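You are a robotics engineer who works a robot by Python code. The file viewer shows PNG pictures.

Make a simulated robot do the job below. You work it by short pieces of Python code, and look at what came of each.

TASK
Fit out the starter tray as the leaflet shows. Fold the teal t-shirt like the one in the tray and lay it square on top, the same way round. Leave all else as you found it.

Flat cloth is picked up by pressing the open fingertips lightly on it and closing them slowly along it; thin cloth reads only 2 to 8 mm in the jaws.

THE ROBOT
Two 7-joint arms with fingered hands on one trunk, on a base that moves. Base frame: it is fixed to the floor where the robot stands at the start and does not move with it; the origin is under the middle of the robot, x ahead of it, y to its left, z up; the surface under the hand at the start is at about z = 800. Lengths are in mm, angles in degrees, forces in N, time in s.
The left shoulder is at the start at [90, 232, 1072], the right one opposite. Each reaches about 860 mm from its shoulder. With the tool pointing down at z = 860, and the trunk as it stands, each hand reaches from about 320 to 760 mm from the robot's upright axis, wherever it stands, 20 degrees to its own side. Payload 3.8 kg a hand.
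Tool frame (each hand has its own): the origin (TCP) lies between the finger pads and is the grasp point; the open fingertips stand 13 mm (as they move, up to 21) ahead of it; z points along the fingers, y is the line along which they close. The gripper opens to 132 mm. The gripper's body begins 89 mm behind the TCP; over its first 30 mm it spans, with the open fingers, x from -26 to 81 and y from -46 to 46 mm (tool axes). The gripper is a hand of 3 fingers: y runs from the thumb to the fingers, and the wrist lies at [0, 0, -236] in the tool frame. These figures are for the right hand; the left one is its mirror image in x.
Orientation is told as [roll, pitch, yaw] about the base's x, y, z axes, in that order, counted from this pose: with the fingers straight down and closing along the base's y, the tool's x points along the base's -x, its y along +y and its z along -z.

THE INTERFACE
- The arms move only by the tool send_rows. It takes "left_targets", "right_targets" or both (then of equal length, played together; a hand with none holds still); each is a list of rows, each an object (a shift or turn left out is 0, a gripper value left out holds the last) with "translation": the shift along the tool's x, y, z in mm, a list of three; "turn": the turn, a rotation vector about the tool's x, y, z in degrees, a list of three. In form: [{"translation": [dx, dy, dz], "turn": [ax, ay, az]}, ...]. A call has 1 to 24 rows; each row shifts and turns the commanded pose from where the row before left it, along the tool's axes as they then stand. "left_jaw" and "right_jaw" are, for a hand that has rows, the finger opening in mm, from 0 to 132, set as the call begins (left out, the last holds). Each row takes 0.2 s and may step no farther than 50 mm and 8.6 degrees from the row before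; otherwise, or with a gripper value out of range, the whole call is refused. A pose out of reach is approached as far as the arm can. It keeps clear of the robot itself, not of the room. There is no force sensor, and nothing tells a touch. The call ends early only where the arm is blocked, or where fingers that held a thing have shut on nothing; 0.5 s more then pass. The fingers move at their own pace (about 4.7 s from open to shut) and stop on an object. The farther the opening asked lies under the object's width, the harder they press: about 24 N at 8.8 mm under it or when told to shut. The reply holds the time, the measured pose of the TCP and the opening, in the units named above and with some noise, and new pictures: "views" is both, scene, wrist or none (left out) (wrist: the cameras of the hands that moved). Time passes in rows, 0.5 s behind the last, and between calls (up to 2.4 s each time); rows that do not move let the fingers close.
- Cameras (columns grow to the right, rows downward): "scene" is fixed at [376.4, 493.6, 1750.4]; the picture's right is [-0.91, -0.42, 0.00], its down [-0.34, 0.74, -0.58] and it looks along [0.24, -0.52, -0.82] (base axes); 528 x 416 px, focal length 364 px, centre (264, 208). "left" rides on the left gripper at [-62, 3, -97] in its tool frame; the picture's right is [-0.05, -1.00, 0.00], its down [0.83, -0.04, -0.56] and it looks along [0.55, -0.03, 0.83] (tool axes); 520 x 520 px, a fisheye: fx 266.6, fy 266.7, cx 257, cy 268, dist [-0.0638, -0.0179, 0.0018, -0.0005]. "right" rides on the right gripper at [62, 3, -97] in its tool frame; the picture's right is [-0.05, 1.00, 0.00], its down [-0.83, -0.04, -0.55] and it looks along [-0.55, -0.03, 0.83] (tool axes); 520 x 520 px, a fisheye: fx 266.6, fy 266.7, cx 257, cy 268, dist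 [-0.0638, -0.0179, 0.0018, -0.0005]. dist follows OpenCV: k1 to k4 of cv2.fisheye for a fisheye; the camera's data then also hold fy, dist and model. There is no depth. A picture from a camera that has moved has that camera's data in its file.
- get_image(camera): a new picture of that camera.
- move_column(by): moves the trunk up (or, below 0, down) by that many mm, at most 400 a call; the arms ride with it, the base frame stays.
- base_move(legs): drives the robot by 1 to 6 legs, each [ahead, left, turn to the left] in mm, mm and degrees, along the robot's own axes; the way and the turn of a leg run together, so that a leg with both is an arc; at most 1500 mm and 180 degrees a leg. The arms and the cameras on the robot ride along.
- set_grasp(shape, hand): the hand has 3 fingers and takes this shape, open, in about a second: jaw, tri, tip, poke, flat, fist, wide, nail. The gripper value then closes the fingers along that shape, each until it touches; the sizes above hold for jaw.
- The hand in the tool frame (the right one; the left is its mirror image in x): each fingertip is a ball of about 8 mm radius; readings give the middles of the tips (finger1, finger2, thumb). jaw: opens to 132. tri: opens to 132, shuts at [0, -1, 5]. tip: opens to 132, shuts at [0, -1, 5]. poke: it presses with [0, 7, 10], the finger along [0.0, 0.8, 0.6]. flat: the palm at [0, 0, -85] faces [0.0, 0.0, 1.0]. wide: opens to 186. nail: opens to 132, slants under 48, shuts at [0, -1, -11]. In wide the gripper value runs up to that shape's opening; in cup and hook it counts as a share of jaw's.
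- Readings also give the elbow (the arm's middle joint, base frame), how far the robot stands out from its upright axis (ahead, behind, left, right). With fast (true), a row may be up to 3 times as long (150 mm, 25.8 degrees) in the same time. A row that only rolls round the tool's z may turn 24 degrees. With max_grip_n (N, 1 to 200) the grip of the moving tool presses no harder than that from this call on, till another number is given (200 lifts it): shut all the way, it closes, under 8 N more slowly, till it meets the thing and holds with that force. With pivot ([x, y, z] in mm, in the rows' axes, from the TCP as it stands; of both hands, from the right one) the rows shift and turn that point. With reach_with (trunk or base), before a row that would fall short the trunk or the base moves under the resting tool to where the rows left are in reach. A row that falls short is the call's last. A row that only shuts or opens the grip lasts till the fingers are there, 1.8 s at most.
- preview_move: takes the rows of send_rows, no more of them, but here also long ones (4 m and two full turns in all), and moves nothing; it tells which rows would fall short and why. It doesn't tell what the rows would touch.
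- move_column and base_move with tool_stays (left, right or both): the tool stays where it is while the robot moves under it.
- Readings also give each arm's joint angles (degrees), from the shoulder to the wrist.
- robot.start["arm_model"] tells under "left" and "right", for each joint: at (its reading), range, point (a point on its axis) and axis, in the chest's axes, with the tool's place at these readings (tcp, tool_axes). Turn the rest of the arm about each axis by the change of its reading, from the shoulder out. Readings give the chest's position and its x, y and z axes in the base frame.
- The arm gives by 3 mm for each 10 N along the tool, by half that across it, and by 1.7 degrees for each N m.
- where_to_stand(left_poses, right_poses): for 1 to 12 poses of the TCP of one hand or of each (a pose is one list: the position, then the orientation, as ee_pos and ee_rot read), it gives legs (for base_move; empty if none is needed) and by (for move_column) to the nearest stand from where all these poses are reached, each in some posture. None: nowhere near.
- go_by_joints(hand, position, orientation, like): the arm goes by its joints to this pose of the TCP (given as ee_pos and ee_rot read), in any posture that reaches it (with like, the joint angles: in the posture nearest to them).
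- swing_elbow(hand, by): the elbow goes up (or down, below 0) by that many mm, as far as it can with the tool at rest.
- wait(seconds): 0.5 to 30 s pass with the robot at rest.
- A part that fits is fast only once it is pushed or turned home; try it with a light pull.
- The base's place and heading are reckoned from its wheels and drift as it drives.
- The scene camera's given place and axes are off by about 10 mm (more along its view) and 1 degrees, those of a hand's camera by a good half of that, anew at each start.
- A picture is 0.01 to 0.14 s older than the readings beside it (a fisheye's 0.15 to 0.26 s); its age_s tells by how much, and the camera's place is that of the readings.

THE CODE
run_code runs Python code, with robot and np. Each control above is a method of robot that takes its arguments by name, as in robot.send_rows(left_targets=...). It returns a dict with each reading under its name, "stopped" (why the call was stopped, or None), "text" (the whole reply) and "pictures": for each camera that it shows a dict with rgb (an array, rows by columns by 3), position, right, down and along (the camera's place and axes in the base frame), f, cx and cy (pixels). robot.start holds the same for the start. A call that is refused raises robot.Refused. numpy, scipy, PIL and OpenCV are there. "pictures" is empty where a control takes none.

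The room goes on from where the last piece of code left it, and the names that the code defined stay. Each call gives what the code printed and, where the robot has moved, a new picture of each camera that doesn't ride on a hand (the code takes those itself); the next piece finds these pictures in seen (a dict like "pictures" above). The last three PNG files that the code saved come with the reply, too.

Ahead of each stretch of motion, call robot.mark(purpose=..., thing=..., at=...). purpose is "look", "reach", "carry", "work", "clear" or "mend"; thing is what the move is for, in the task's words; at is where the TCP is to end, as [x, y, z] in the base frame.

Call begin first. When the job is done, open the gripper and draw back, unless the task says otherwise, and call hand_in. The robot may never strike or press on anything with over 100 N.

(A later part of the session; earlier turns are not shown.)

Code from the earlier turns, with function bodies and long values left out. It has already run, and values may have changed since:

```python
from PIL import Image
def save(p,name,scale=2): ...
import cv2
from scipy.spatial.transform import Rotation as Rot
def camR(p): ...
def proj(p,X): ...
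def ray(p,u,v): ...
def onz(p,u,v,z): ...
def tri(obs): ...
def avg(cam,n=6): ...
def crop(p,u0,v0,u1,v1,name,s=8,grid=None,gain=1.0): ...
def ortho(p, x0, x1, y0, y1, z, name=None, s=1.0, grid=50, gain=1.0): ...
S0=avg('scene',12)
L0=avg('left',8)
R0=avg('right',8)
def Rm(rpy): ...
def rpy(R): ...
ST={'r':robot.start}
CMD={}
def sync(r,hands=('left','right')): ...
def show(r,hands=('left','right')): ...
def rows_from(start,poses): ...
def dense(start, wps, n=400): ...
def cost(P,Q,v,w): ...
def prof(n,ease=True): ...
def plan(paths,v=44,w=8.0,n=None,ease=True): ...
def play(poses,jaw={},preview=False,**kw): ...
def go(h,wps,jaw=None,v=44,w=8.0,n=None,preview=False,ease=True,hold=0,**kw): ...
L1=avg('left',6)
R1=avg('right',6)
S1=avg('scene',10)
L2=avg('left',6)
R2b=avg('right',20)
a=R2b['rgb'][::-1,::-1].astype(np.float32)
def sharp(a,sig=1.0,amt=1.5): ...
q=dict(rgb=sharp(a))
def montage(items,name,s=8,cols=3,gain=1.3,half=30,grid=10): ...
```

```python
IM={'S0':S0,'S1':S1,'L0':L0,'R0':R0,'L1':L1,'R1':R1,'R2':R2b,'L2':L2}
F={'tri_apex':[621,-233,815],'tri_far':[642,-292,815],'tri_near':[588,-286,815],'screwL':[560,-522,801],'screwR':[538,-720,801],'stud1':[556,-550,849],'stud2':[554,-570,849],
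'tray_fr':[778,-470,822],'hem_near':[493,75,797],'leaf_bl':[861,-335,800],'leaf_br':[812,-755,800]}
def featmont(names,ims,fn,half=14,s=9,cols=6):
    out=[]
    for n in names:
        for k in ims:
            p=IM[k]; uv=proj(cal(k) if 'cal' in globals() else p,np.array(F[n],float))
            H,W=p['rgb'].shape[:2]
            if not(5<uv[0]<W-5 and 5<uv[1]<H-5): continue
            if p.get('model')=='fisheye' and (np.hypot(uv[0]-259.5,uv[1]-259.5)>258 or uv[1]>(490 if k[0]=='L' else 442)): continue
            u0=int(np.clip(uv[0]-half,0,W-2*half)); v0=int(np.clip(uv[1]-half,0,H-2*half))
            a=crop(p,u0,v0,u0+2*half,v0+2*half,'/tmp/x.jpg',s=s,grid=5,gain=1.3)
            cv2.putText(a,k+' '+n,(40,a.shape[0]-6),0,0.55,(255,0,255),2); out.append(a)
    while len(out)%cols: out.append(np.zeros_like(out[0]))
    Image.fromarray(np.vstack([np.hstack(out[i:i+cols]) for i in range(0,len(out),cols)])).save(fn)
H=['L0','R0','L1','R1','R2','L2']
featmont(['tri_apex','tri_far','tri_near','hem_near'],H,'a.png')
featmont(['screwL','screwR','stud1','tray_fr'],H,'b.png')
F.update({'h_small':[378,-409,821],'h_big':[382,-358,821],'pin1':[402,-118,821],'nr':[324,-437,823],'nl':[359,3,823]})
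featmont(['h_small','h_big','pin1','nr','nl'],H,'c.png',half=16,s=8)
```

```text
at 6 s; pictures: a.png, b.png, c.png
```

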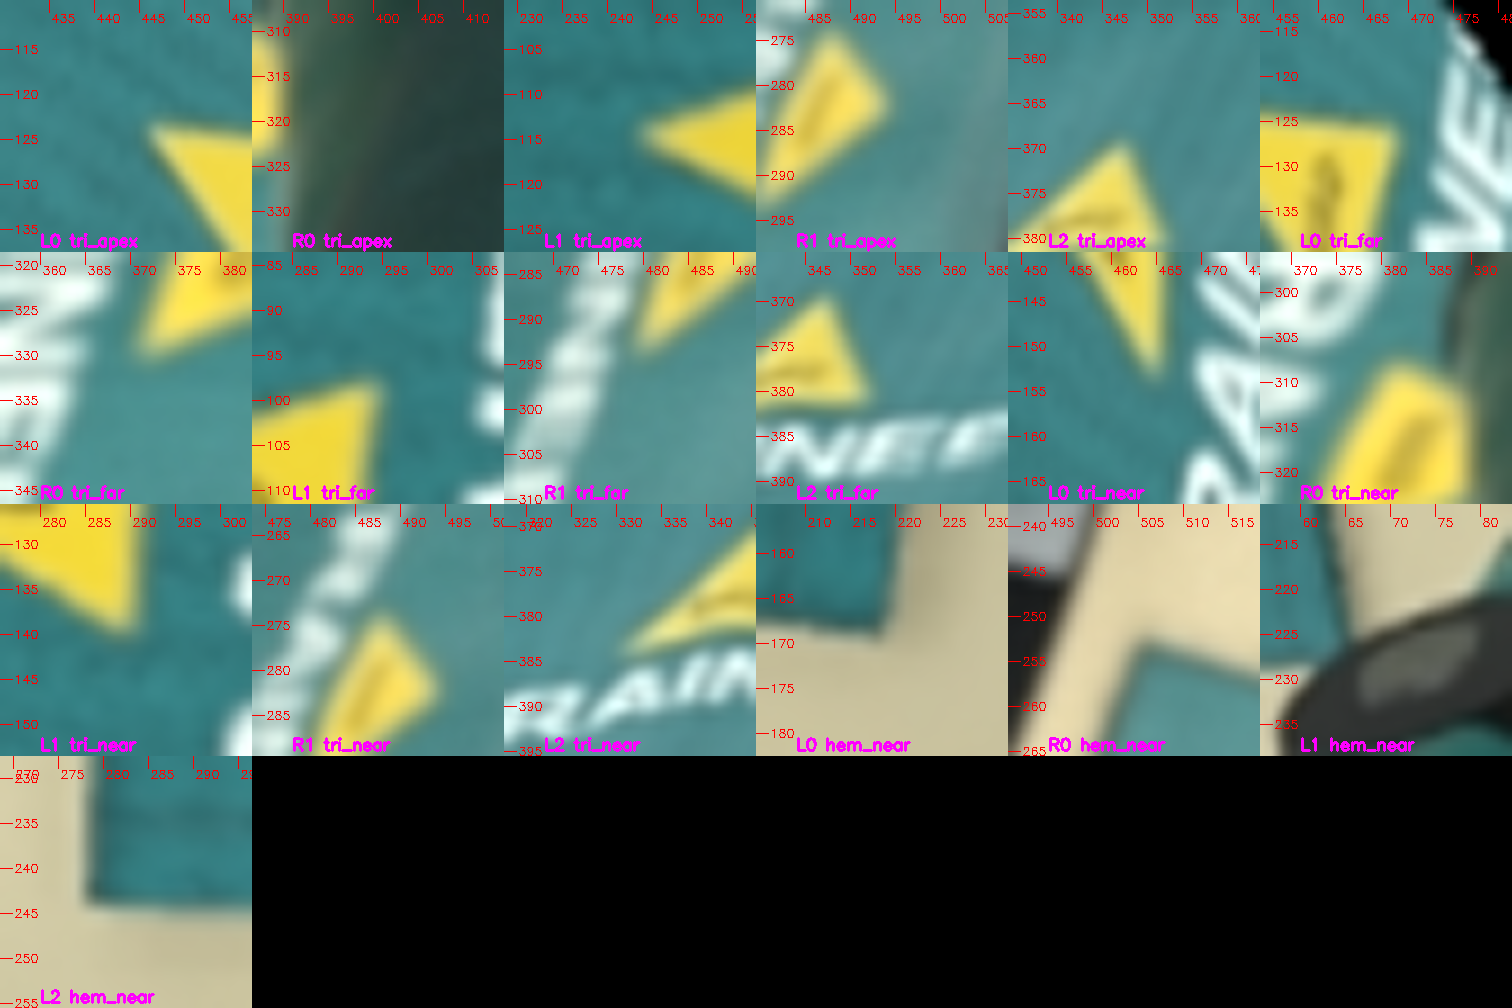

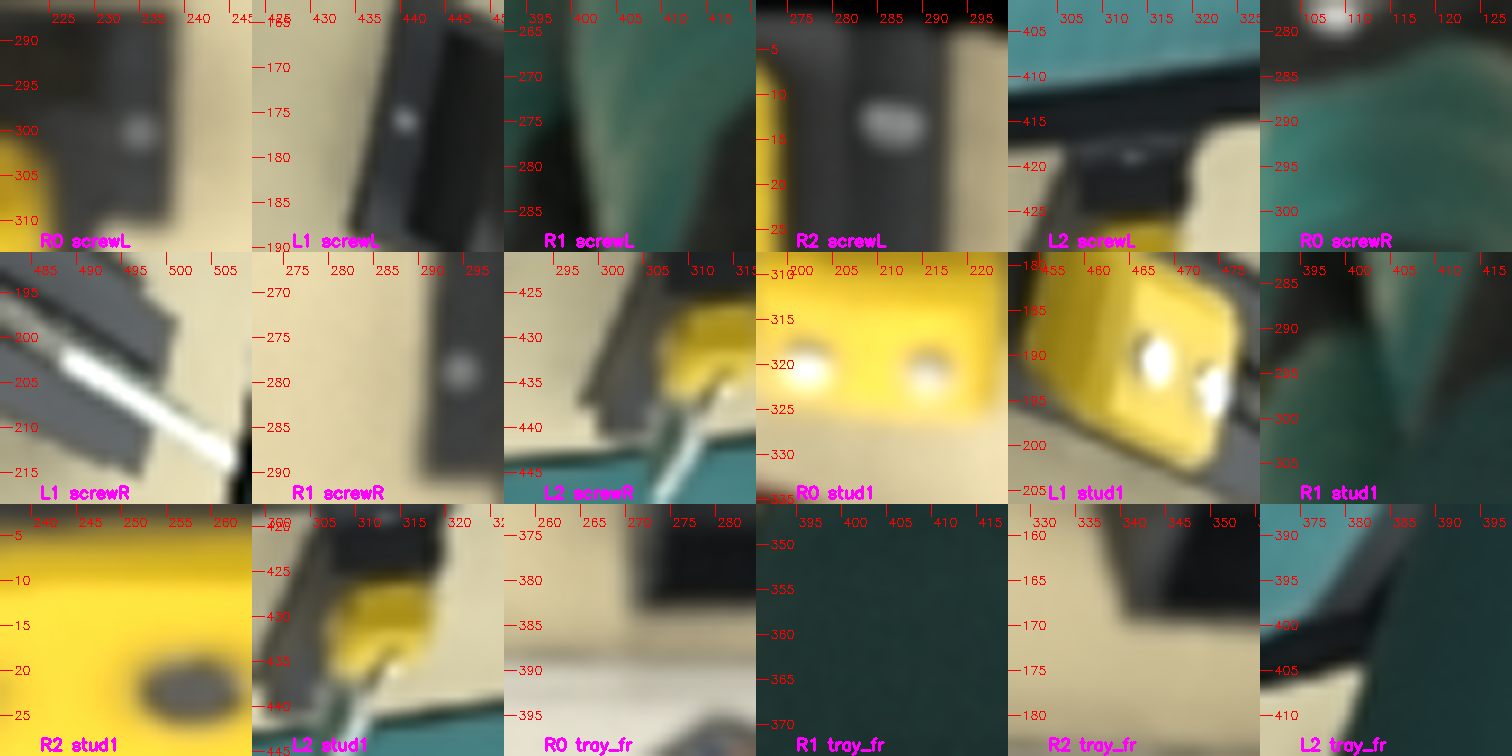

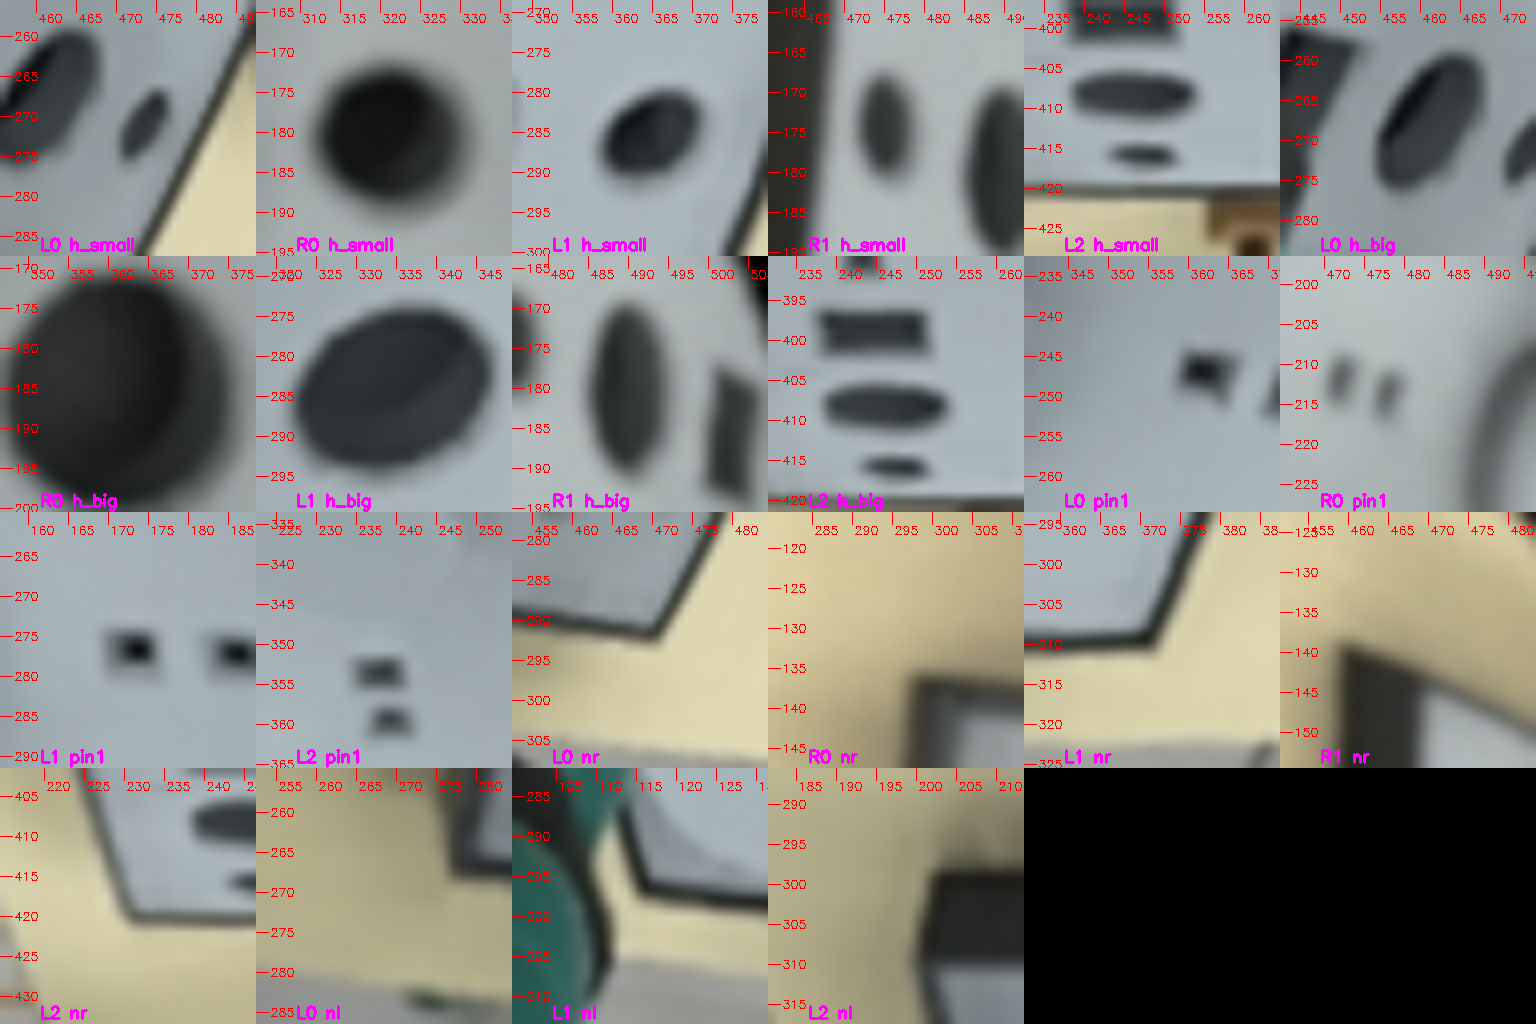

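```python
from scipy.optimize import least_squares
OBS={
'L0':dict(tri_apex=(445.8,123.3),tri_far=(469,125.7),tri_near=(465.2,154.1),hem_near=(218.9,169.7),h_small=(473.6,271.1),h_big=(461.2,267.7),pin1=(362.3,247.1),pin2=(372.7,249.4),nr=(470.9,292.9),nl=(276.8,268.4)),
'R0':dict(tri_far=(370.7,330.8),tri_near=(381,307.3),hem_near=(504.9,252.2),screwL=(235,300.2),stud1=(216.1,320.5),stud2=(202.1,320.2),tray_fr=(270.5,383.8),h_small=(321,180.8),h_big=(361.3,185.7),pin1=(478,213.6),pin2=(472.3,212),nr_bot=(297,135.8),ring=(194.3,350.8)),
'L1':dict(tri_apex=(243.2,114.8),tri_far=(294.9,97.8),tri_near=(290.4,140.1),screwL=(440.5,175.9),stud1=(468,190.7),stud2=(474.2,194),h_small=(364.9,285.4),h_big=(334.8,284),pin1=(173.2,276.9),pin2=(185.8,277.3),nr=(372,311.1),nl=(115.4,297.8)),
'R1':dict(tri_apex=(494.3,282),tri_near=(487.8,273.9),tri_far=(479.1,294.2),screwR=(294.7,278.7),h_small=(475.5,174.1),h_big=(490,180),nr_bot=(458.9,138.9),ring=(353.2,335.7)),
'R2':dict(screwL=(286.7,13.2),stud1=(257.7,22.4),stud2=(228.2,24.3),tray_fr=(339.9,169.9),ring=(210.8,117.3)),
'L2':dict(tri_apex=(347.4,369.3),tri_far=(352.4,381.5),tri_near=(330.4,384.4),hem_near=(278,244.2),screwL=(313.2,419),h_small=(247.5,415.9),h_big=(246.1,408.2),pin1=(238,353.6),pin2=(239.4,359.6),nr=(230.6,420.9),nl=(199.9,309.8)),
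'S1':dict(h_small=(381.7,164),h_big=(376.4,174),pin1=(347.1,226.5),pin2=(349.6,222.2),nr=(398.7,162.9),nl=(346.5,263.5),screwL=(339.7,129.8),stud1=(344.6,116),ring=(319.7,104.5)),
}
STAND={'L0':0,'R0':0,'L1':1,'R1':1,'R2':1,'L2':1,'S1':1,'S0':1}
F.update({'pin2':[401,-138,821],'nr_bot':[324,-437,797],'ring':[672,-608,812]})
# nominal mounts (tool frame)
MOUNT={}
for h,p in (('left',L0),('right',R0)):
    R=Rm(robot.start[h+'_ee_rot'])
def nominal(sgn):
    # sgn=+1 right
    al=np.array([-0.553*sgn,-0.029,0.832]); rt=np.array([-0.05,1.0*sgn,0.0]); al/=np.linalg.norm(al); rt-=al*(rt@al); rt/=np.linalg.norm(rt)
    return np.array([62.3*sgn,3.0,-97.3]),np.array([rt,np.cross(al,rt),al])
for k,h in (('R2','right'),('L2','left')):
    R=CMD[h][1]; print((R.T@(IM[k]['position']-CMD[h][0])).round(2),(camR(IM[k])@R).round(4))
rs=[robot.get_image(camera=c) for c in ['left','right']*10]
for h in ('left','right'):
    A=[];B=[]
    for r in rs:
        if h in r['pictures'] and h+'_ee_pos' in r:
            R=Rm(r[h+'_ee_rot']); p=r['pictures'][h]; A.append(R.T@(p['position']-np.array(r[h+'_ee_pos']))); B.append(camR(p)@R)
    print(h,len(A),np.mean(A,0) if A else rs[0].keys(),np.std(A,0) if A else '',np.mean(B,0) if A else '')
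print(np.std([r['pictures']['right']['position'] for r in rs if 'right' in r['pictures']],0))
```

```text
[ 62.5    2.57 -97.81] [[-4.940e-02  9.988e-01  4.000e-04]
 [-8.315e-01 -4.100e-02 -5.540e-01]
 [-5.533e-01 -2.770e-02  8.325e-01]]
[-63.37   3.97 -97.9 ] [[-0.0554 -0.9985 -0.0022]
 [ 0.8273 -0.0447 -0.5599]
 [ 0.559  -0.0329  0.8285]]
left 0 dict_keys(['stopped', 'text', 'taken', 'pictures'])  
right 0 dict_keys(['stopped', 'text', 'taken', 'pictures'])  
[1.13686838e-13 0.00000000e+00 2.27373675e-13]
at 6 s; pictures: none, as the robot has not moved
```

```python
def nominal(sgn):
    al=np.array([-0.554*sgn,-0.029,0.832]); rt=np.array([-0.0505,0.9987*sgn,0.0]); al/=np.linalg.norm(al); rt-=al*(rt@al); rt/=np.linalg.norm(rt)
    return np.array([62.5*sgn,3.0,-97.4]),np.array([rt,np.cross(al,rt),al])
NOM={'R':nominal(1),'L':nominal(-1)}
print(NOM)
TIPOBS={'R':[([12.7,73.4,4.9],(402.7,235)),([-12.8,73.6,5.3],(393.2,271.5)),([-0.6,-75.5,4.2],(126.9,266.3))],
        'L':[([-11.4,73.8,4.7],(95.3,224)),([11.8,73.9,5.2],(105.6,265.5)),([0.2,-75.5,3.9],(407.4,256.6))]}
def apply_d(p,d):
    q=dict(p); C=camR(p)
    q['position']=p['position']+d[:3]@C
    C2=Rot.from_rotvec(d[3:6],degrees=True).as_matrix().T@C
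    q['right'],q['down'],q['along']=C2
    if len(d)>6:
        q['f']=p['f']*(1+d[6]/100)
        if 'fy' in p: q['fy']=p['fy']*(1+d[6]/100)
    return q
BASEC={0:np.array([0,0,0.]),1:np.array([53,-231,0.])}
def apply_s(p,s,c):
    q=dict(p); Z=Rot.from_euler('z',s[2],degrees=True).as_matrix()
    q['position']=Z@(p['position']-c)+c+[s[0],s[1],0]
    q['right'],q['down'],q['along']=camR(p)@Z.T
    return q
def toolcam(c,d):
    p=dict(R0 if c=='R' else L0); p['position']=NOM[c][0]; p['right'],p['down'],p['along']=NOM[c][1]
    return apply_d(p,d)
CAL={}
FW={'ring':0.5}
EXTRA=[]
def bundle(ref=1,fsig=0.01,verbose=True,ims=None):
    ims=ims or list(OBS); names=sorted({n for k in ims for n in OBS[k]})
    stands=sorted({STAND[k] for k in ims}-{ref})
    def unpack(x):
        i=0; c={}
        for k in 'RLS': c[k]=x[i:i+7]; i+=7
        s={ref:np.zeros(3)}
        for k in stands: s[k]=x[i:i+3]; i+=3
        e={}
        for k in ims: e[k]=x[i:i+6]; i+=6
        P={n:x[i+3*j:i+3*j+3] for j,n in enumerate(names)}
        return c,s,e,P
    def cam(k,c,s,e):
        p=IM[k]
        if k[0]=='S': return apply_d(p,c['S'])
        return apply_s(apply_d(apply_d(p,e[k]),c[k[0]]),s[STAND[k]],BASEC[STAND[k]])
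    def res(x,pr=False):
        c,s,e,P=unpack(x); out=[]
        for k in ims:
            q=cam(k,c,s,e); ns=list(OBS[k])
            if ns:
                d=proj(q,np.array([P[n] for n in ns]))-np.array([OBS[k][n] for n in ns])
                out+=list((d*np.array([FW.get(n,1) for n in ns])[:,None]/0.4).ravel())
                if pr: print(k,e[k].round(2),'rms',np.sqrt((d**2).mean()).round(2),{n:tuple(v.round(1)) for n,v in zip(ns,d) if abs(v).max()>0.7})
            out+=list(e[k]/np.array([1.2,1.2,1.2,.25,.25,.25]))
        for k in 'RL':
            q=toolcam(k,c[k]); d=proj(q,np.array([t[0] for t in TIPOBS[k]]))-np.array([t[1] for t in TIPOBS[k]])
            out+=list((d/0.8).ravel())
            if pr: print('tips',k,d.round(1).tolist())
            out+=list(c[k]/np.array([5,5,9,.7,.7,.7,fsig]))
        out+=list(c['S']/np.array([10,10,20,1.2,1.2,1.2,fsig]))
        for k in stands: out+=list(s[k]/np.array([8,8,.6]))
        for n in names: out+=list((P[n]-F[n])/200)
        for f in EXTRA: out+=list(f(P))
        return np.array(out)
    x0=np.r_[np.zeros(21+3*len(stands)+6*len(ims)),np.ravel([F[n] for n in names])]
    sol=least_squares(res,x0,loss='soft_l1',f_scale=2.0)
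    c,s,e,P=unpack(sol.x)
    cov=np.linalg.pinv(sol.jac.T@sol.jac); sd=unpack(np.sqrt(np.diag(cov)))
    if verbose:
        res(sol.x,True); print('cost',sol.cost)
        for k in 'RLS': print(k,c[k].round(2),'+-',sd[0][k].round(2))
        print({k:v.round(2) for k,v in s.items()})
        for n in names: print(n,P[n].round(1),sd[3][n].round(1))
    CAL.update(c=c,s=s,e=e,P=P,cams={k:cam(k,c,s,e) for k in ims})
    return sol.cost
np.set_printoptions(suppress=True,linewidth=200,legacy='1.25')
print(bundle(fsig=3,verbose=False),CAL['c'])
bundle()
```

```text
{'R': (array([ 62.5,   3. , -97.4]), array([[-5.10471180e-02,  9.98695910e-01,  8.19805274e-04],
       [-8.30946665e-01, -4.20174292e-02, -5.54763171e-01],
       [-5.54005263e-01, -2.90002755e-02,  8.32007904e-01]])), 'L': (array([-62.5,   3. , -97.4]), array([[-5.10471180e-02, -9.98695910e-01, -8.19805274e-04],
       [ 8.30946665e-01, -4.20174292e-02, -5.54763171e-01],
       [ 5.54005263e-01, -2.90002755e-02,  8.32007904e-01]]))}
19.29998211387492 {'R': array([ -2.8393255 ,   0.15725305, -10.86950865,   0.04749715,  -0.20973983,   0.03835859,   0.0920851 ]), 'L': array([0.78739729, 4.29133026, 8.10267614, 0.20410894, 0.26208765, 0.49804895, 0.28248474]), 'S': array([ 3.5779078 ,  3.49091606,  4.85209343, -0.5711499 , -0.5772363 , -0.35258364,  0.77783554])}
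L0 [ 0.1  -0.09  0.39  0.02  0.04 -0.1 ] rms 0.18 {}
R0 [ 0.15  0.19 -0.12  0.07 -0.02  0.15] rms 0.21 {}
L1 [ 0.04 -0.03  0.17 -0.03 -0.03 -0.13] rms 0.18 {}
R1 [-0.22 -0.   -0.36  0.07 -0.08  0.11] rms 0.13 {}
R2 [ 0.15  0.24  0.22 -0.12  0.04  0.03] rms 0.11 {}
L2 [ 0.06 -0.13  0.    0.08  0.04  0.04] rms 0.14 {}
S1 [-0. -0.  0.  0. -0. -0.] rms 0.21 {}
tips R [[-0.3, -2.3], [0.1, 0.9], [0.2, 0.5]]
tips L [[-0.1, -0.2], [-0.0, -0.2], [0.0, 0.5]]
cost 19.656113051667372
R [ -2.79   0.11 -10.75   0.02  -0.23   0.05  -0.  ] +- [0.72 0.82 0.57 0.33 0.22 0.17 0.01]
L [0.97 4.35 8.58 0.24 0.19 0.49 0.  ] +- [0.68 0.51 0.46 0.23 0.21 0.14 0.01]
S [ 3.66  2.89 11.34 -0.63 -0.62 -0.35  0.  ] +- [6.87 7.6  7.52 0.36 0.37 0.32 0.01]
{1: array([0., 0., 0.]), 0: array([-1.29,  1.69, -0.  ])}
h_big [ 378.2 -358.4  821. ] [1.2 1.3 1.3]
h_small [ 373.4 -408.9  821.5] [1.2 1.3 1.3]
hem_near [487.4  72.5 802.4] [1.4 1.2 1.6]
nl [363.6  -7.  828.1] [1.4 1.3 1.4]
nr [ 322.8 -432.1  827.1] [1.5 1.8 1.8]
nr_bot [ 323.2 -432.8  799.9] [1.3 1.5 2.1]
pin1 [ 400.7 -123.2  823.2] [1.2 1.3 1.2]
pin2 [ 399.1 -141.6  822.8] [1.2 1.3 1.2]
ring [ 669.3 -612.3  812.6] [2.4 1.4 2.6]
screwL [ 555.5 -523.7  803.9] [1.4 1.2 1.5]
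screwR [ 536.3 -711.7  800.4] [118.8  12.1 160.5]
stud1 [ 552.8 -548.2  850.6] [1.3 1.1 1.4]
stud2 [ 550.6 -567.1  851.2] [1.3 1.1 1.5]
tray_fr [ 765.9 -475.2  825.6] [5.7 1.4 4.1]
tri_apex [ 613.4 -235.2  814.7] [1.2 1.1 1.4]
tri_far [ 634.6 -293.6  816.3] [1.2 1.1 1.5]
tri_near [ 580.6 -287.7  816.1] [1.2 1.1 1.3]
at 6 s; pictures: none, as the robot has not moved
```

```python
def cal(k):
    if isinstance(k,str): return CAL['cams'][k] if k in CAL['cams'] else apply_d(IM[k],CAL['c'][k[0]])
def snap(name,cam,n=8,stand=None):
    p=avg(cam,n); IM[name]=p; STAND[name]=CURSTAND
    h={'right':'right','left':'left'}.get(cam)
    if h: p['tcp']=np.array(ST['r'][h+'_ee_pos']); p['R']=Rm(ST['r'][h+'_ee_rot']); p['tips']=np.array(ST['r'][h+'_fingertips'])
    return apply_d(p,CAL['c'][name[0]])
CURSTAND=1
c=cal('R2')
for z in (813,816):
    a=[onz(c,*uv,z) for uv in [(179,116),(242.7,115),(210.5,138.6),(211,93)]]
    print(z,np.round(a,1),np.linalg.norm(a[0]-a[1]),np.linalg.norm(a[2]-a[3]))
print(onz(c,212,84.5,800),onz(c,211.5,125.7,800))
robot.mark(purpose='reach',thing='red ring',at=[669,-612,824])
r=go('right',[([669,-612,868],[0,0,-5])],jaw=84,n=10)
c=snap('R3','right'); save(c,'a.png')
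ortho(c,610,730,-680,-540,815,'b.png',s=7,grid=10)
```

```text
813 [[ 657.2 -643.2  813. ]
 [ 674.  -580.1  813. ]
 [ 701.  -621.4  813. ]
 [ 637.3 -603.6  813. ]] 65.37547850198756 66.14552116059019
816 [[ 655.1 -641.9  816. ]
 [ 671.7 -579.6  816. ]
 [ 698.3 -620.4  816. ]
 [ 635.5 -602.8  816. ]] 64.48054538946465 65.24004683767716
[ 634.13517129 -603.07682439  800.        ] [ 692.07020879 -618.90107419  800.        ]
t 7.8 stopped None
right [655.0, -596.8, 904.2] [-0.3, -11.3, -5.4] open 81.6 tips [[12.0, 49.9, 5.3], [-12.3, 49.6, 4.7], [-0.2, -51.3, 3.9]] q [-57.5, 146.6, 91.2, 69.3, 99.1, -79.1, -61.3] elb [323.1, -679.9, 1133.9] | cmd [ 669. -612.  868.] [ 0. -0. -5.]
base [53.0, -231.1, -5.0] chest [96.7, -235.1, 1055.7] [0.8757, -0.075, -0.477] trunk [-358.0, 124.0]
at 8 s; pictures: scene, a.png, b.png
```

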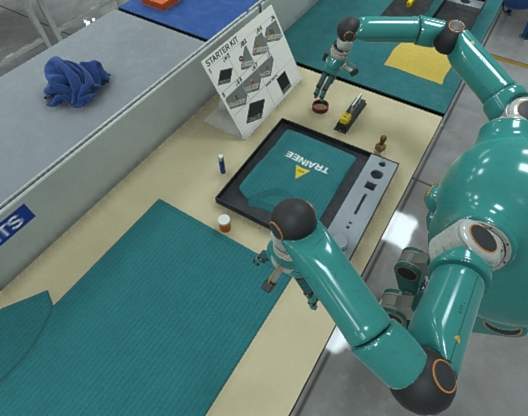

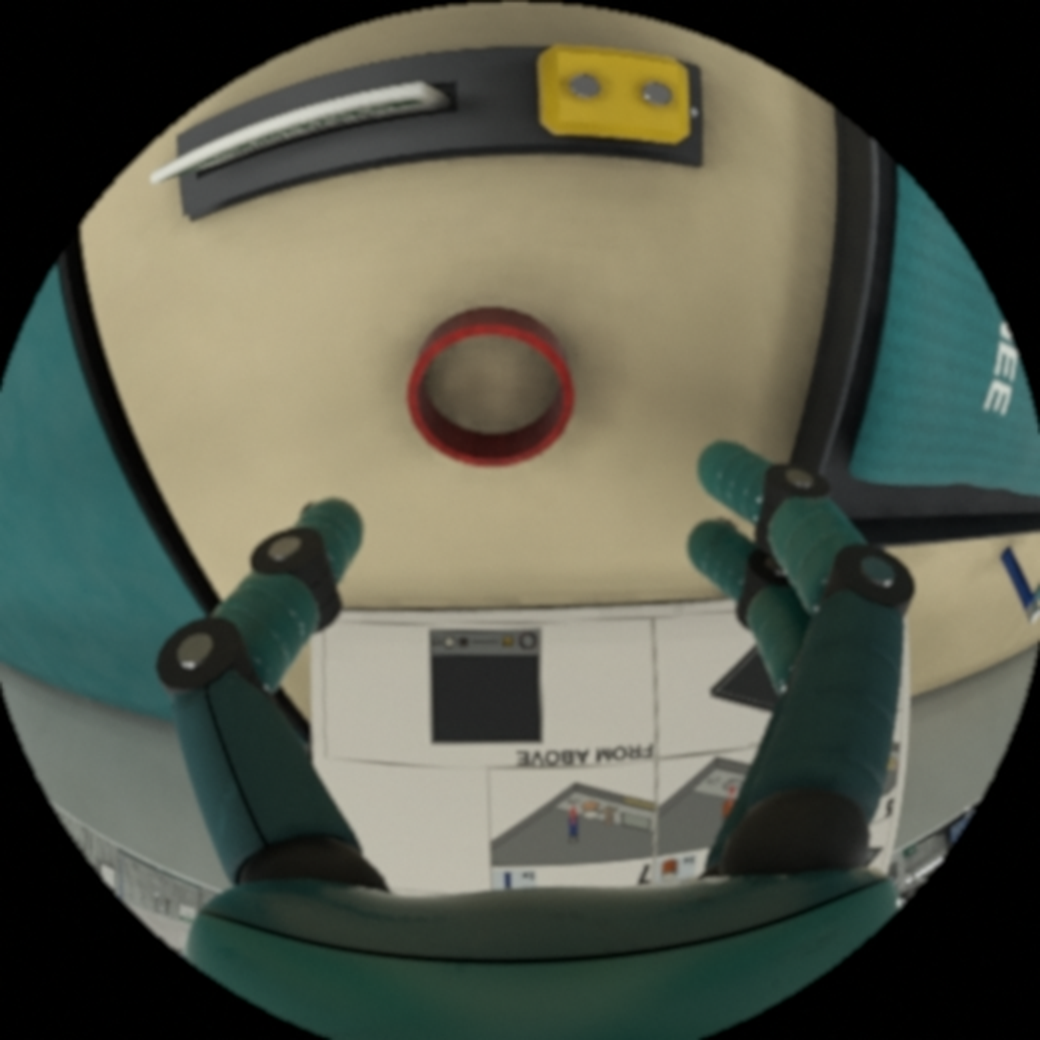

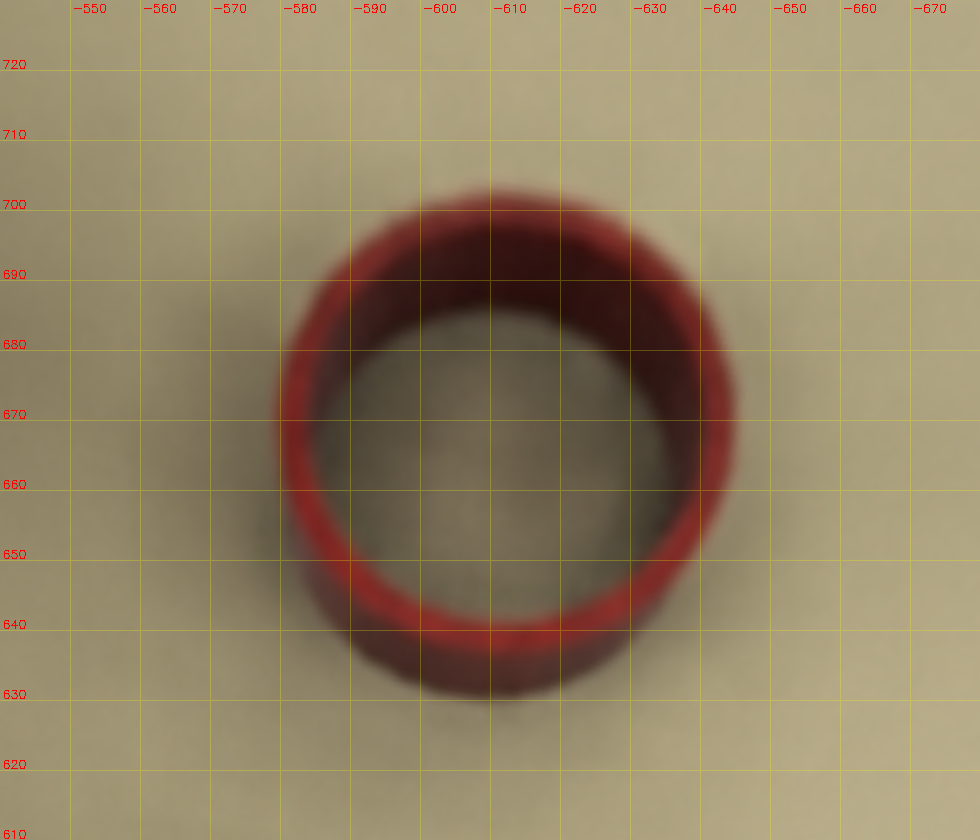

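```python
print(r['text']); print({k:v for k,v in r.items() if k not in ('text','pictures')})
sync(r,['right'])
go('right',[([669.5,-612,850],[0,0,-5]),([669.5,-612,816],[0,0,-5])],preview=True)
go('right',[([669.5,-612,816],[0,0,-5])],n=1,preview=True)
```

```text
time_s: 7.8
left_ee_pos: [469.6, 190.3, 1020.1]
left_ee_rot: [-0.1, 0.2, 80.0]
left_opening: 132.0
left_shape: jaw
left_fingertips: [[-11.4, 73.8, 4.7], [11.8, 73.9, 5.2], [0.2, -75.5, 3.9]]
left_joint angles: [135.5, 116.3, -82.9, 108.5, -69.1, 108.7, 19.2]
left_elbow: [213.1, 301.9, 1150.1]
right_ee_pos: [655.0, -596.8, 904.2]
right_ee_rot: [-0.3, -11.3, -5.4]
right_opening: 81.6
right_shape: jaw
right_fingertips: [[12.0, 49.9, 5.3], [-12.3, 49.6, 4.7], [-0.2, -51.3, 3.9]]
right_joint angles: [-57.5, 146.6, 91.2, 69.3, 99.1, -79.1, -61.3]
right_elbow: [323.1, -679.9, 1133.9]
right hand out of reach, approached as far as the arm can: row 7 (row 7: joint 2 at its end (1 is at the shoulder); short by 6.0 mm and 2.0 degrees)
right joints allow a turn about the tool's z of: [230.0, -110.0]
trunk travel left (down, up): [-358.0, 124.0]
robot x, y, heading: [53.0, -231.1, -5.0]
stands out: [660.0, 280.0, 620.0, 500.0]
chest position: [96.7, -235.1, 1055.7]
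chest axes: [[0.8757, -0.075, -0.477], [0.0853, 0.9964, -0.0001], [0.4753, -0.0406, 0.8789]]
{'stopped': None, 'time_s': 7.8, 'left_ee_pos': [469.6, 190.3, 1020.1], 'left_ee_rot': [-0.1, 0.2, 80.0], 'left_opening': 132.0, 'left_shape': 'jaw', 'left_fingertips': [[-11.4, 73.8, 4.7], [11.8, 73.9, 5.2], [0.2, -75.5, 3.9]], 'left_joint angles': [135.5, 116.3, -82.9, 108.5, -69.1, 108.7, 19.2], 'left_elbow': [213.1, 301.9, 1150.1], 'right_ee_pos': [655.0, -596.8, 904.2], 'right_ee_rot': [-0.3, -11.3, -5.4], 'right_opening': 81.6, 'right_shape': 'jaw', 'right_fingertips': [[12.0, 49.9, 5.3], [-12.3, 49.6, 4.7], [-0.2, -51.3, 3.9]], 'right_joint angles': [-57.5, 146.6, 91.2, 69.3, 99.1, -79.1, -61.3], 'right_elbow': [323.1, -679.9, 1133.9], 'right hand out of reach, approached as far as the arm can': 'row 7 (row 7: joint 2 at its end (1 is at the shoulder); short by 6.0 mm and 2.0 degrees)', "right joints allow a turn about the tool's z of": [230.0, -110.0], 'trunk travel left (down, up)': [-358.0, 124.0], 'robot x, y, heading': [53.0, -231.1, -5.0], 'stands out': [660.0, 280.0, 620.0, 500.0], 'chest position': [96.7, -235.1, 1055.7], 'chest axes': [[0.8757, -0.075, -0.477], [0.0853, 0.9964, -0.0001], [0.4753, -0.0406, 0.8789]]}
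right hand would fall short: row 1, 2, 3 (row 1: joint 2 at its end (1 is at the shoulder); short by 30.0 mm and 6.0 degrees; another posture of the arm reaches the last pose; with reach_with the robot looks for a place from which the rows are in reach)
right fingertips at the last pose, as now bent (base frame): [[662.0, -561.0, 811.0], [686.0, -563.0, 811.0], [665.0, -663.0, 812.0]]
right hand would fall short: row 1 (row 1: joint 2 at its end (1 is at the shoulder); short by 89.0 mm and 12.0 degrees; another posture of the arm reaches the last pose; with reach_with the robot looks for a place from which the rows are in reach)
right fingertips at the last pose, as now bent (base frame): [[662.0, -561.0, 811.0], [686.0, -563.0, 811.0], [665.0, -663.0, 811.0]]
at 8 s; pictures: scene
```

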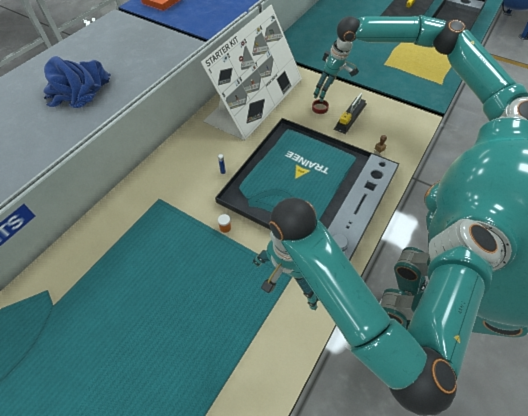

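```python
AM=robot.start['arm_model']
def chest(r=None):
    r=r or ST['r']; A=np.array(r['chest axes']).T; U,_,Vt=np.linalg.svd(A); return np.array(r['chest position']),U@Vt
def fk(h,q,ch=None,allpts=False):
    m=AM[h]; R=np.eye(3); t=np.zeros(3); pts=[]
    for i in range(7):
        a=np.array(m['axis'][i]); a=a/np.linalg.norm(a); p=np.array(m['point'][i])
        pts.append(R@p+t)
        Ri=cv2.Rodrigues(a*np.radians(q[i]-m['at'][i]))[0]
        t=R@(p-Ri@p)+t; R=R@Ri
    P=R@np.array(m['tcp'])+t; Q=R@np.array(m['tool_axes']).T
    cp,cR=ch or chest()
    if allpts: return cp+cR@P,cR@Q,np.array(pts)@cR.T+cp
    return cp+cR@P,cR@Q
def ik(h,P,R,q0,ch=None,wq=0.02,elb=None):
    lo,hi=np.array(AM[h]['range']).T
    def f(q):
        p,Q,pts=fk(h,q,ch,True)
        e=np.r_[p-P,5*np.degrees(cv2.Rodrigues(Q@R.T)[0].ravel()),wq*(q-q0)]
        if elb is not None: e=np.r_[e,0.05*(pts[3][2]-elb)]
        return e
    s=least_squares(f,np.clip(q0,lo+1.01,hi-1.01),bounds=(lo+1,hi-1))
    return s.x,np.linalg.norm(s.fun[:6])
q=np.array(ST['r']['right_joint angles']); print(fk('right',q,allpts=True), ST['r']['right_ee_pos'])
print(fk('left',ST['r']['left_joint angles'])[0])
for tgt in ([669.5,-612,870],[669.5,-612,816],[600,-600,950]):
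    for q0 in ([120,67,-90,70,99,-79,-61],[120,67,-90,70,-81,79,119]):
        q2,e=ik('right',np.array(tgt),Rm([0,0,-5]),np.array(q0,float)); print(tgt,q2.round(),round(e,1),fk('right',q2,allpts=True)[2][3].round())
q2,e=ik('right',np.array([669.5,-612,870]),Rm([0,0,-5]),np.array([120,67,-90,70,99,-79,-61.]))
for s in np.linspace(0,1,11):
    p,Q,pts=fk('right',q+(q2-q)*s,allpts=True); print(round(s,1),p.round(),rpy(Q).round(),pts[3].round())
```

```text
(array([ 655.11654009, -597.42746925,  904.21920483]), array([[-0.97598363,  0.09625078,  0.19532203],
       [ 0.09347117,  0.99535624, -0.02334831],
       [-0.19665077, -0.00456146, -0.9804382 ]]), array([[  99.38198769, -409.86647971, 1046.17663333],
       [  82.97608065, -474.92937262, 1062.34407532],
       [ 148.54215369, -542.37440931, 1084.74802793],
       [ 323.12065924, -679.87157438, 1133.89601869],
       [ 422.17812552, -669.65761209, 1139.72125248],
       [ 608.94854494, -591.82451607, 1135.97964944],
       [ 619.66490139, -593.19150641, 1082.06238837]])) [655.0, -596.8, 904.2]
[ 469.75286088  189.97068042 1020.35367539]
[669.5, -612, 870] [119.  65. -89.  61. 104. -86. -69.] 0.0 [ 376. -668. 1117.]
[669.5, -612, 870] [119.  65. -89.  61. -76.  86. 111.] 0.0 [ 376. -668. 1117.]
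[669.5, -612, 816] [114.  63. -91.  61. 104. -80. -68.] 0.0 [ 379. -669. 1095.]
[669.5, -612, 816] [114.  64. -90.  61. -77.  81. 112.] 0.0 [ 379. -669. 1094.]
[600, -600, 950] [128.  77. -88.  82. 107. -93. -58.] 0.0 [ 323. -709. 1161.]
[600, -600, 950] [127.  77. -88.  82. -73.  93. 122.] 0.0 [ 322. -709. 1160.]
0.0 [ 655. -597.  904.] [ -0. -11.  -5.] [ 323. -680. 1134.]
0.1 [ 639. -708.  982.] [ -8. -18. -13.] [ 281. -702. 1181.]
0.2 [ 592. -810. 1034.] [ -9. -22. -23.] [ 230. -726. 1202.]
0.3 [ 533. -890. 1041.] [ -5. -23. -34.] [ 184. -752. 1194.]
0.4 [ 488. -936. 1002.] [  1. -20. -43.] [ 156. -774. 1163.]
0.5 [ 475. -940.  935.] [  7. -13. -46.] [ 153. -790. 1120.]
0.6 [ 496. -902.  867.] [ 11.  -6. -44.] [ 177. -793. 1078.]
0.7 [ 540. -833.  820.] [ 13.  -0. -37.] [ 223. -782. 1050.]
0.8 [ 591. -750.  805.] [ 13.   3. -26.] [ 280. -757. 1045.]
0.9 [ 635. -671.  822.] [  9.   2. -15.] [ 336. -717. 1069.]
1.0 [ 669. -612.  870.] [-0. -0. -5.] [ 376. -668. 1117.]
at 8 s; pictures: none, as the robot has not moved
```

```python
for pit in (0,-4,-6,-8,-10):
    q2,e=ik('right',np.array([669.5,-612,816]),Rm([0,pit,-5]),q); print(pit,q2.round(),round(e,1))
    go('right',[([668,-612,850],[0,pit,-5]),([669.5,-612,816],[0,pit,-5])],v=25,preview=True)
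```

```text
0 [-65. 146.  87.  68. 104. -73. -67.] 48.5
right hand would fall short: row 1, 2, 3, 4, 5 (row 1: joint 2 at its end (1 is at the shoulder); short by 13.0 mm and 3.0 degrees; another posture of the arm reaches the last pose; with reach_with the robot looks for a place from which the rows are in reach)
right fingertips at the last pose, as now bent (base frame): [[662.0, -561.0, 811.0], [686.0, -563.0, 811.0], [665.0, -663.0, 812.0]]
-4 [-65. 146.  87.  69. 102. -70. -65.] 36.7
right hand would fall short: row 1, 2, 3, 4, 5 (row 1: joint 2 at its end (1 is at the shoulder); short by 12.0 mm and 2.0 degrees; another posture of the arm reaches the last pose; with reach_with the robot looks for a place from which the rows are in reach)
right fingertips at the last pose, as now bent (base frame): [[663.0, -561.0, 810.0], [686.0, -563.0, 812.0], [666.0, -663.0, 811.0]]
-6 [-65. 146.  87.  69. 101. -69. -65.] 30.9
right hand would fall short: row 1, 2, 3, 4 (row 1: joint 2 at its end (1 is at the shoulder); short by 12.0 mm and 1.0 degrees; another posture of the arm reaches the last pose; with reach_with the robot looks for a place from which the rows are in reach)
right fingertips at the last pose, as now bent (base frame): [[663.0, -561.0, 810.0], [687.0, -563.0, 812.0], [666.0, -663.0, 812.0]]
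-8 [-65. 146.  87.  70. 100. -68. -64.] 25.1
right hand would fall short: row 1, 2, 3, 4 (row 1: joint 2 at its end (1 is at the shoulder); short by 11.0 mm and 1.0 degrees; another posture of the arm reaches the last pose; with reach_with the robot looks for a place from which the rows are in reach)
right fingertips at the last pose, as now bent (base frame): [[663.0, -561.0, 809.0], [687.0, -563.0, 813.0], [666.0, -663.0, 812.0]]
-10 [-65. 146.  87.  71.  99. -66. -63.] 19.4
right hand would fall short: row 1, 2, 3, 4 (row 1: joint 2 at its end (1 is at the shoulder); short by 10.0 mm and 0.0 degrees; another posture of the arm reaches the last pose; with reach_with the robot looks for a place from which the rows are in reach)
right fingertips at the last pose, as now bent (base frame): [[663.0, -561.0, 809.0], [687.0, -563.0, 813.0], [666.0, -663.0, 812.0]]
at 8 s; pictures: scene
```

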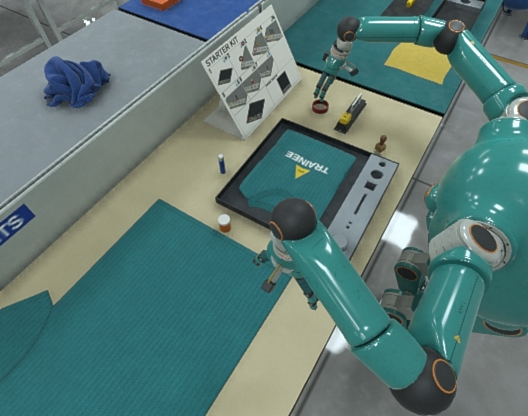

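```python
def play(poses,jaw={},preview=False,**kw):
    n=len(next(iter(poses.values())))
    if preview:
        idx=list(range(n)) if n<=24 else list(np.unique(np.linspace(0,n-1,24).round().astype(int)))
        a={h+'_targets':rows_from(CMD[h],[poses[h][i] for i in idx]) for h in poses}
        r=robot.preview_move(**a); print(n,'rows:',r['text'].split('\nright fingertips')[0].split('\nleft fingertips')[0]); return r
    k=int(np.ceil(n/24)); sz=int(np.ceil(n/k))
    for i in range(0,n,sz):
        a={h+'_targets':rows_from(CMD[h],poses[h][i:i+sz]) for h in poses}
        for h,j in jaw.items(): a[h+'_jaw']=j
        r=robot.send_rows(**a,**kw)
        for h in poses: CMD[h]=poses[h][i:i+sz][-1]
        ST['r']=r
        odd={k:v for k,v in r.items() if k not in robot.start}
        if odd: print(odd)
        if r['stopped'] or any('out of reach' in k for k in odd):
            print('STOPPED',r['stopped']); sync(r,list(poses)); ST['bad']=True; return r
    ST['bad']=False
    return r
r=go('right',[([669,-612,850],[0,0,-5]),([669.5,-612,829],[0,0,-5])],v=22,w=5,reach_with='trunk')
show(r,['left'])
c=snap('R4','right'); save(c,'a.png')
ortho(c,610,730,-680,-540,815,'b.png',s=7,grid=10)
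```

```text
{'right hand out of reach, approached as far as the arm can': 'row 2 (row 2: joint 2 at its end (1 is at the shoulder); short by 16.0 mm and 3.0 degrees)', "right joints allow a turn about the tool's z of": [230.0, -100.0], 'moved under the tool (ahead, left, up)': [0.0, 0.0, -80.0]}
STOPPED None
t 10.9 stopped None
right [660.7, -604.3, 891.4] [0.2, -8.5, -5.5] open 81.6 tips [[12.0, 49.9, 5.3], [-12.3, 49.6, 4.7], [-0.2, -51.3, 3.9]] q [-46.9, 146.6, 94.3, 62.4, 100.4, -90.8, -65.5] elb [340.1, -672.1, 1074.0] | cmd [ 660.7 -604.3  891.4] [ 0.2 -8.5 -5.5]
base [53.0, -231.1, -5.0] chest [110.2, -236.1, 981.6] [0.8283, -0.0709, -0.5558] trunk [-278.0, 204.0]
t 10.9 stopped None
left [470.5, 189.8, 940.3] [-0.1, 0.0, 80.0] open 132.0 tips [[-11.4, 73.8, 4.7], [11.8, 73.9, 5.2], [0.2, -75.5, 3.9]] q [85.4, 126.9, -37.8, 109.2, -59.1, 97.1, 13.4] elb [191.1, 282.9, 1124.0] | cmd [ 470.  190. 1020.] [ 0.  0. 80.]
base [53.0, -231.1, -5.0] chest [110.2, -236.1, 981.6] [0.8283, -0.0709, -0.5558] trunk [-278.0, 204.0]
at 11 s; pictures: scene, a.png, b.png
```

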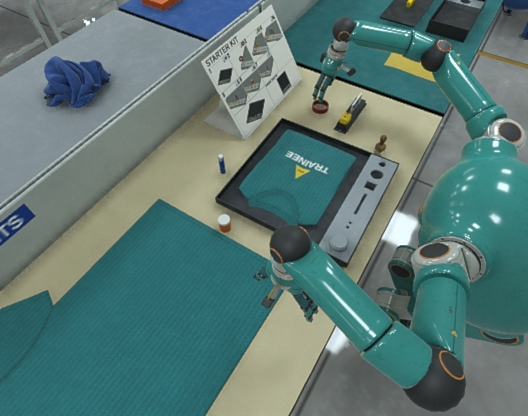

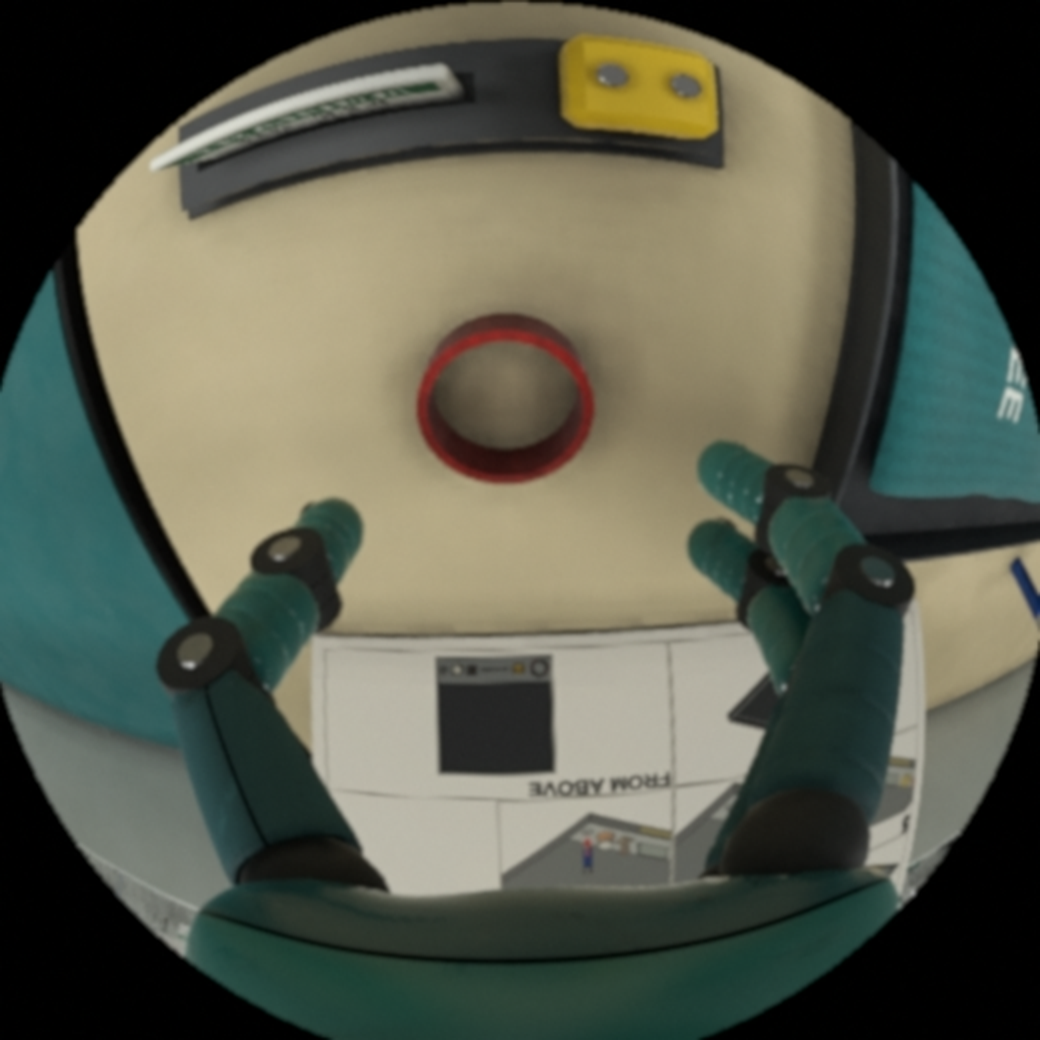

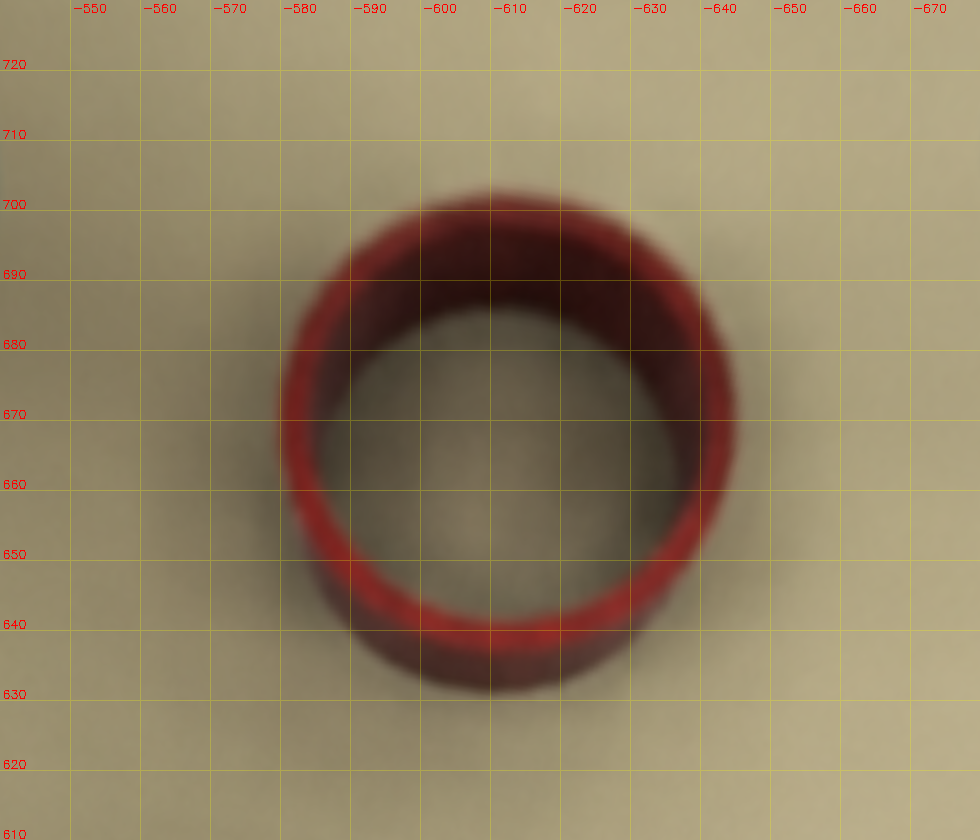

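```python
sync(ST['r'])
CH1=(np.array([96.7,-235.1,1056.9]),Rot.from_euler('ZY',[-4.9,28.4],degrees=True).as_matrix())
for h in ('right','left'):
    m=AM[h]; a1,a2,a3=[np.array(a) for a in m['axis'][:3]]
    best=min((abs(abs(a1@(Rot.from_rotvec(a2*np.radians(j-m['at'][1])).apply(a3)))-1),j) for j in np.arange(60,140,.5)); print(h,best)
q=np.array(ST['r']['right_joint angles'])
def trace(h,qa,qb,ch):
    out=[fk(h,qa+(qb-qa)*s,ch) for s in np.linspace(0,1,21)]
    return np.array([o[0] for o in out]),np.array([rpy(o[1]) for o in out])
for A,pit in (([560,-640,1000],-15),([520,-650,1000],-15),([490,-660,1000],-15),([470,-660,1000],-15),([520,-660,1020],-25)):
    qa,e=ik('right',np.array(A),Rm([0,pit,-5]),np.array([-48,115,95,100,100,-85,-60.]),CH1)
    for B,pb in (([669,-612,900],0),([620,-620,950],0),([560,-630,970],-5),(A,pit)):
        qb,e2=ik('right',np.array(B),Rm([0,pb,-5]),np.array([125,85,-88,90,100,-85,-60.]),CH1)
        P,E=trace('right',qa,qb,CH1)
        a,b=P[0],P[-1]; d=b-a; t=np.clip((P-a)@d/max(d@d,1e-6),0,1); dev=np.linalg.norm(P-(a+np.outer(t,d)),axis=1).max()
        print(A,qa[:4].round(),B,qb[:4].round(),'dev',dev.round(),'minz',P[:,2].min().round(),'len',np.linalg.norm(np.diff(P,axis=0),axis=1).sum().round())
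```

```text
right (1.678780110592193e-05, 107.0)
left (4.301420479646545e-05, 107.0)
[560, -640, 1000] [-48. 126.  94.  91.] [669, -612, 900] [121.  65. -88.  60.] dev 228.0 minz 825.0 len 646.0
[560, -640, 1000] [-48. 126.  94.  91.] [620, -620, 950] [126.  75. -88.  74.] dev 186.0 minz 891.0 len 507.0
[560, -640, 1000] [-48. 126.  94.  91.] [560, -630, 970] [130.  89. -88.  94.] dev 143.0 minz 945.0 len 348.0
[560, -640, 1000] [-48. 126.  94.  91.] [560, -640, 1000] [129.  95. -82. 101.] dev 132.0 minz 983.0 len 297.0
[520, -650, 1000] [-48. 119.  95. 100.] [669, -612, 900] [121.  65. -88.  60.] dev 190.0 minz 820.0 len 572.0
[520, -650, 1000] [-48. 119.  95. 100.] [620, -620, 950] [126.  75. -88.  74.] dev 144.0 minz 885.0 len 435.0
[520, -650, 1000] [-48. 119.  95. 100.] [560, -630, 970] [130.  89. -88.  94.] dev 97.0 minz 938.0 len 272.0
[520, -650, 1000] [-48. 119.  95. 100.] [520, -650, 1000] [130. 102. -82. 109.] dev 70.0 minz 991.0 len 155.0
[490, -660, 1000] [-47. 113.  95. 105.] [669, -612, 900] [121.  65. -88.  60.] dev 166.0 minz 817.0 len 529.0
[490, -660, 1000] [-47. 113.  95. 105.] [620, -620, 950] [126.  75. -88.  74.] dev 123.0 minz 880.0 len 396.0
[490, -660, 1000] [-47. 113.  95. 105.] [560, -630, 970] [130.  89. -88.  94.] dev 73.0 minz 933.0 len 233.0
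[490, -660, 1000] [-47. 113.  95. 105.] [490, -660, 1000] [131. 108. -82. 113.] dev 30.0 minz 996.0 len 64.0
[470, -660, 1000] [-47. 110.  96. 109.] [669, -612, 900] [121.  65. -88.  60.] dev 154.0 minz 817.0 len 509.0
[470, -660, 1000] [-47. 110.  96. 109.] [620, -620, 950] [126.  75. -88.  74.] dev 114.0 minz 879.0 len 379.0
[470, -660, 1000] [-47. 110.  96. 109.] [560, -630, 970] [130.  89. -88.  94.] dev 67.0 minz 930.0 len 220.0
[470, -660, 1000] [-47. 110.  96. 109.] [470, -660, 1000] [131. 111. -82. 117.] dev 14.0 minz 994.0 len 33.0
[520, -660, 1020] [-46. 113.  96. 107.] [669, -612, 900] [121.  65. -88.  60.] dev 178.0 minz 818.0 len 540.0
[520, -660, 1020] [-46. 113.  96. 107.] [620, -620, 950] [126.  75. -88.  74.] dev 134.0 minz 882.0 len 402.0
[520, -660, 1020] [-46. 113.  96. 107.] [560, -630, 970] [130.  89. -88.  94.] dev 82.0 minz 936.0 len 234.0
[520, -660, 1020] [-46. 113.  96. 107.] [520, -660, 1020] [131. 109. -81. 115.] dev 25.0 minz 1017.0 len 53.0
at 11 s; pictures: none, as the robot has not moved
```

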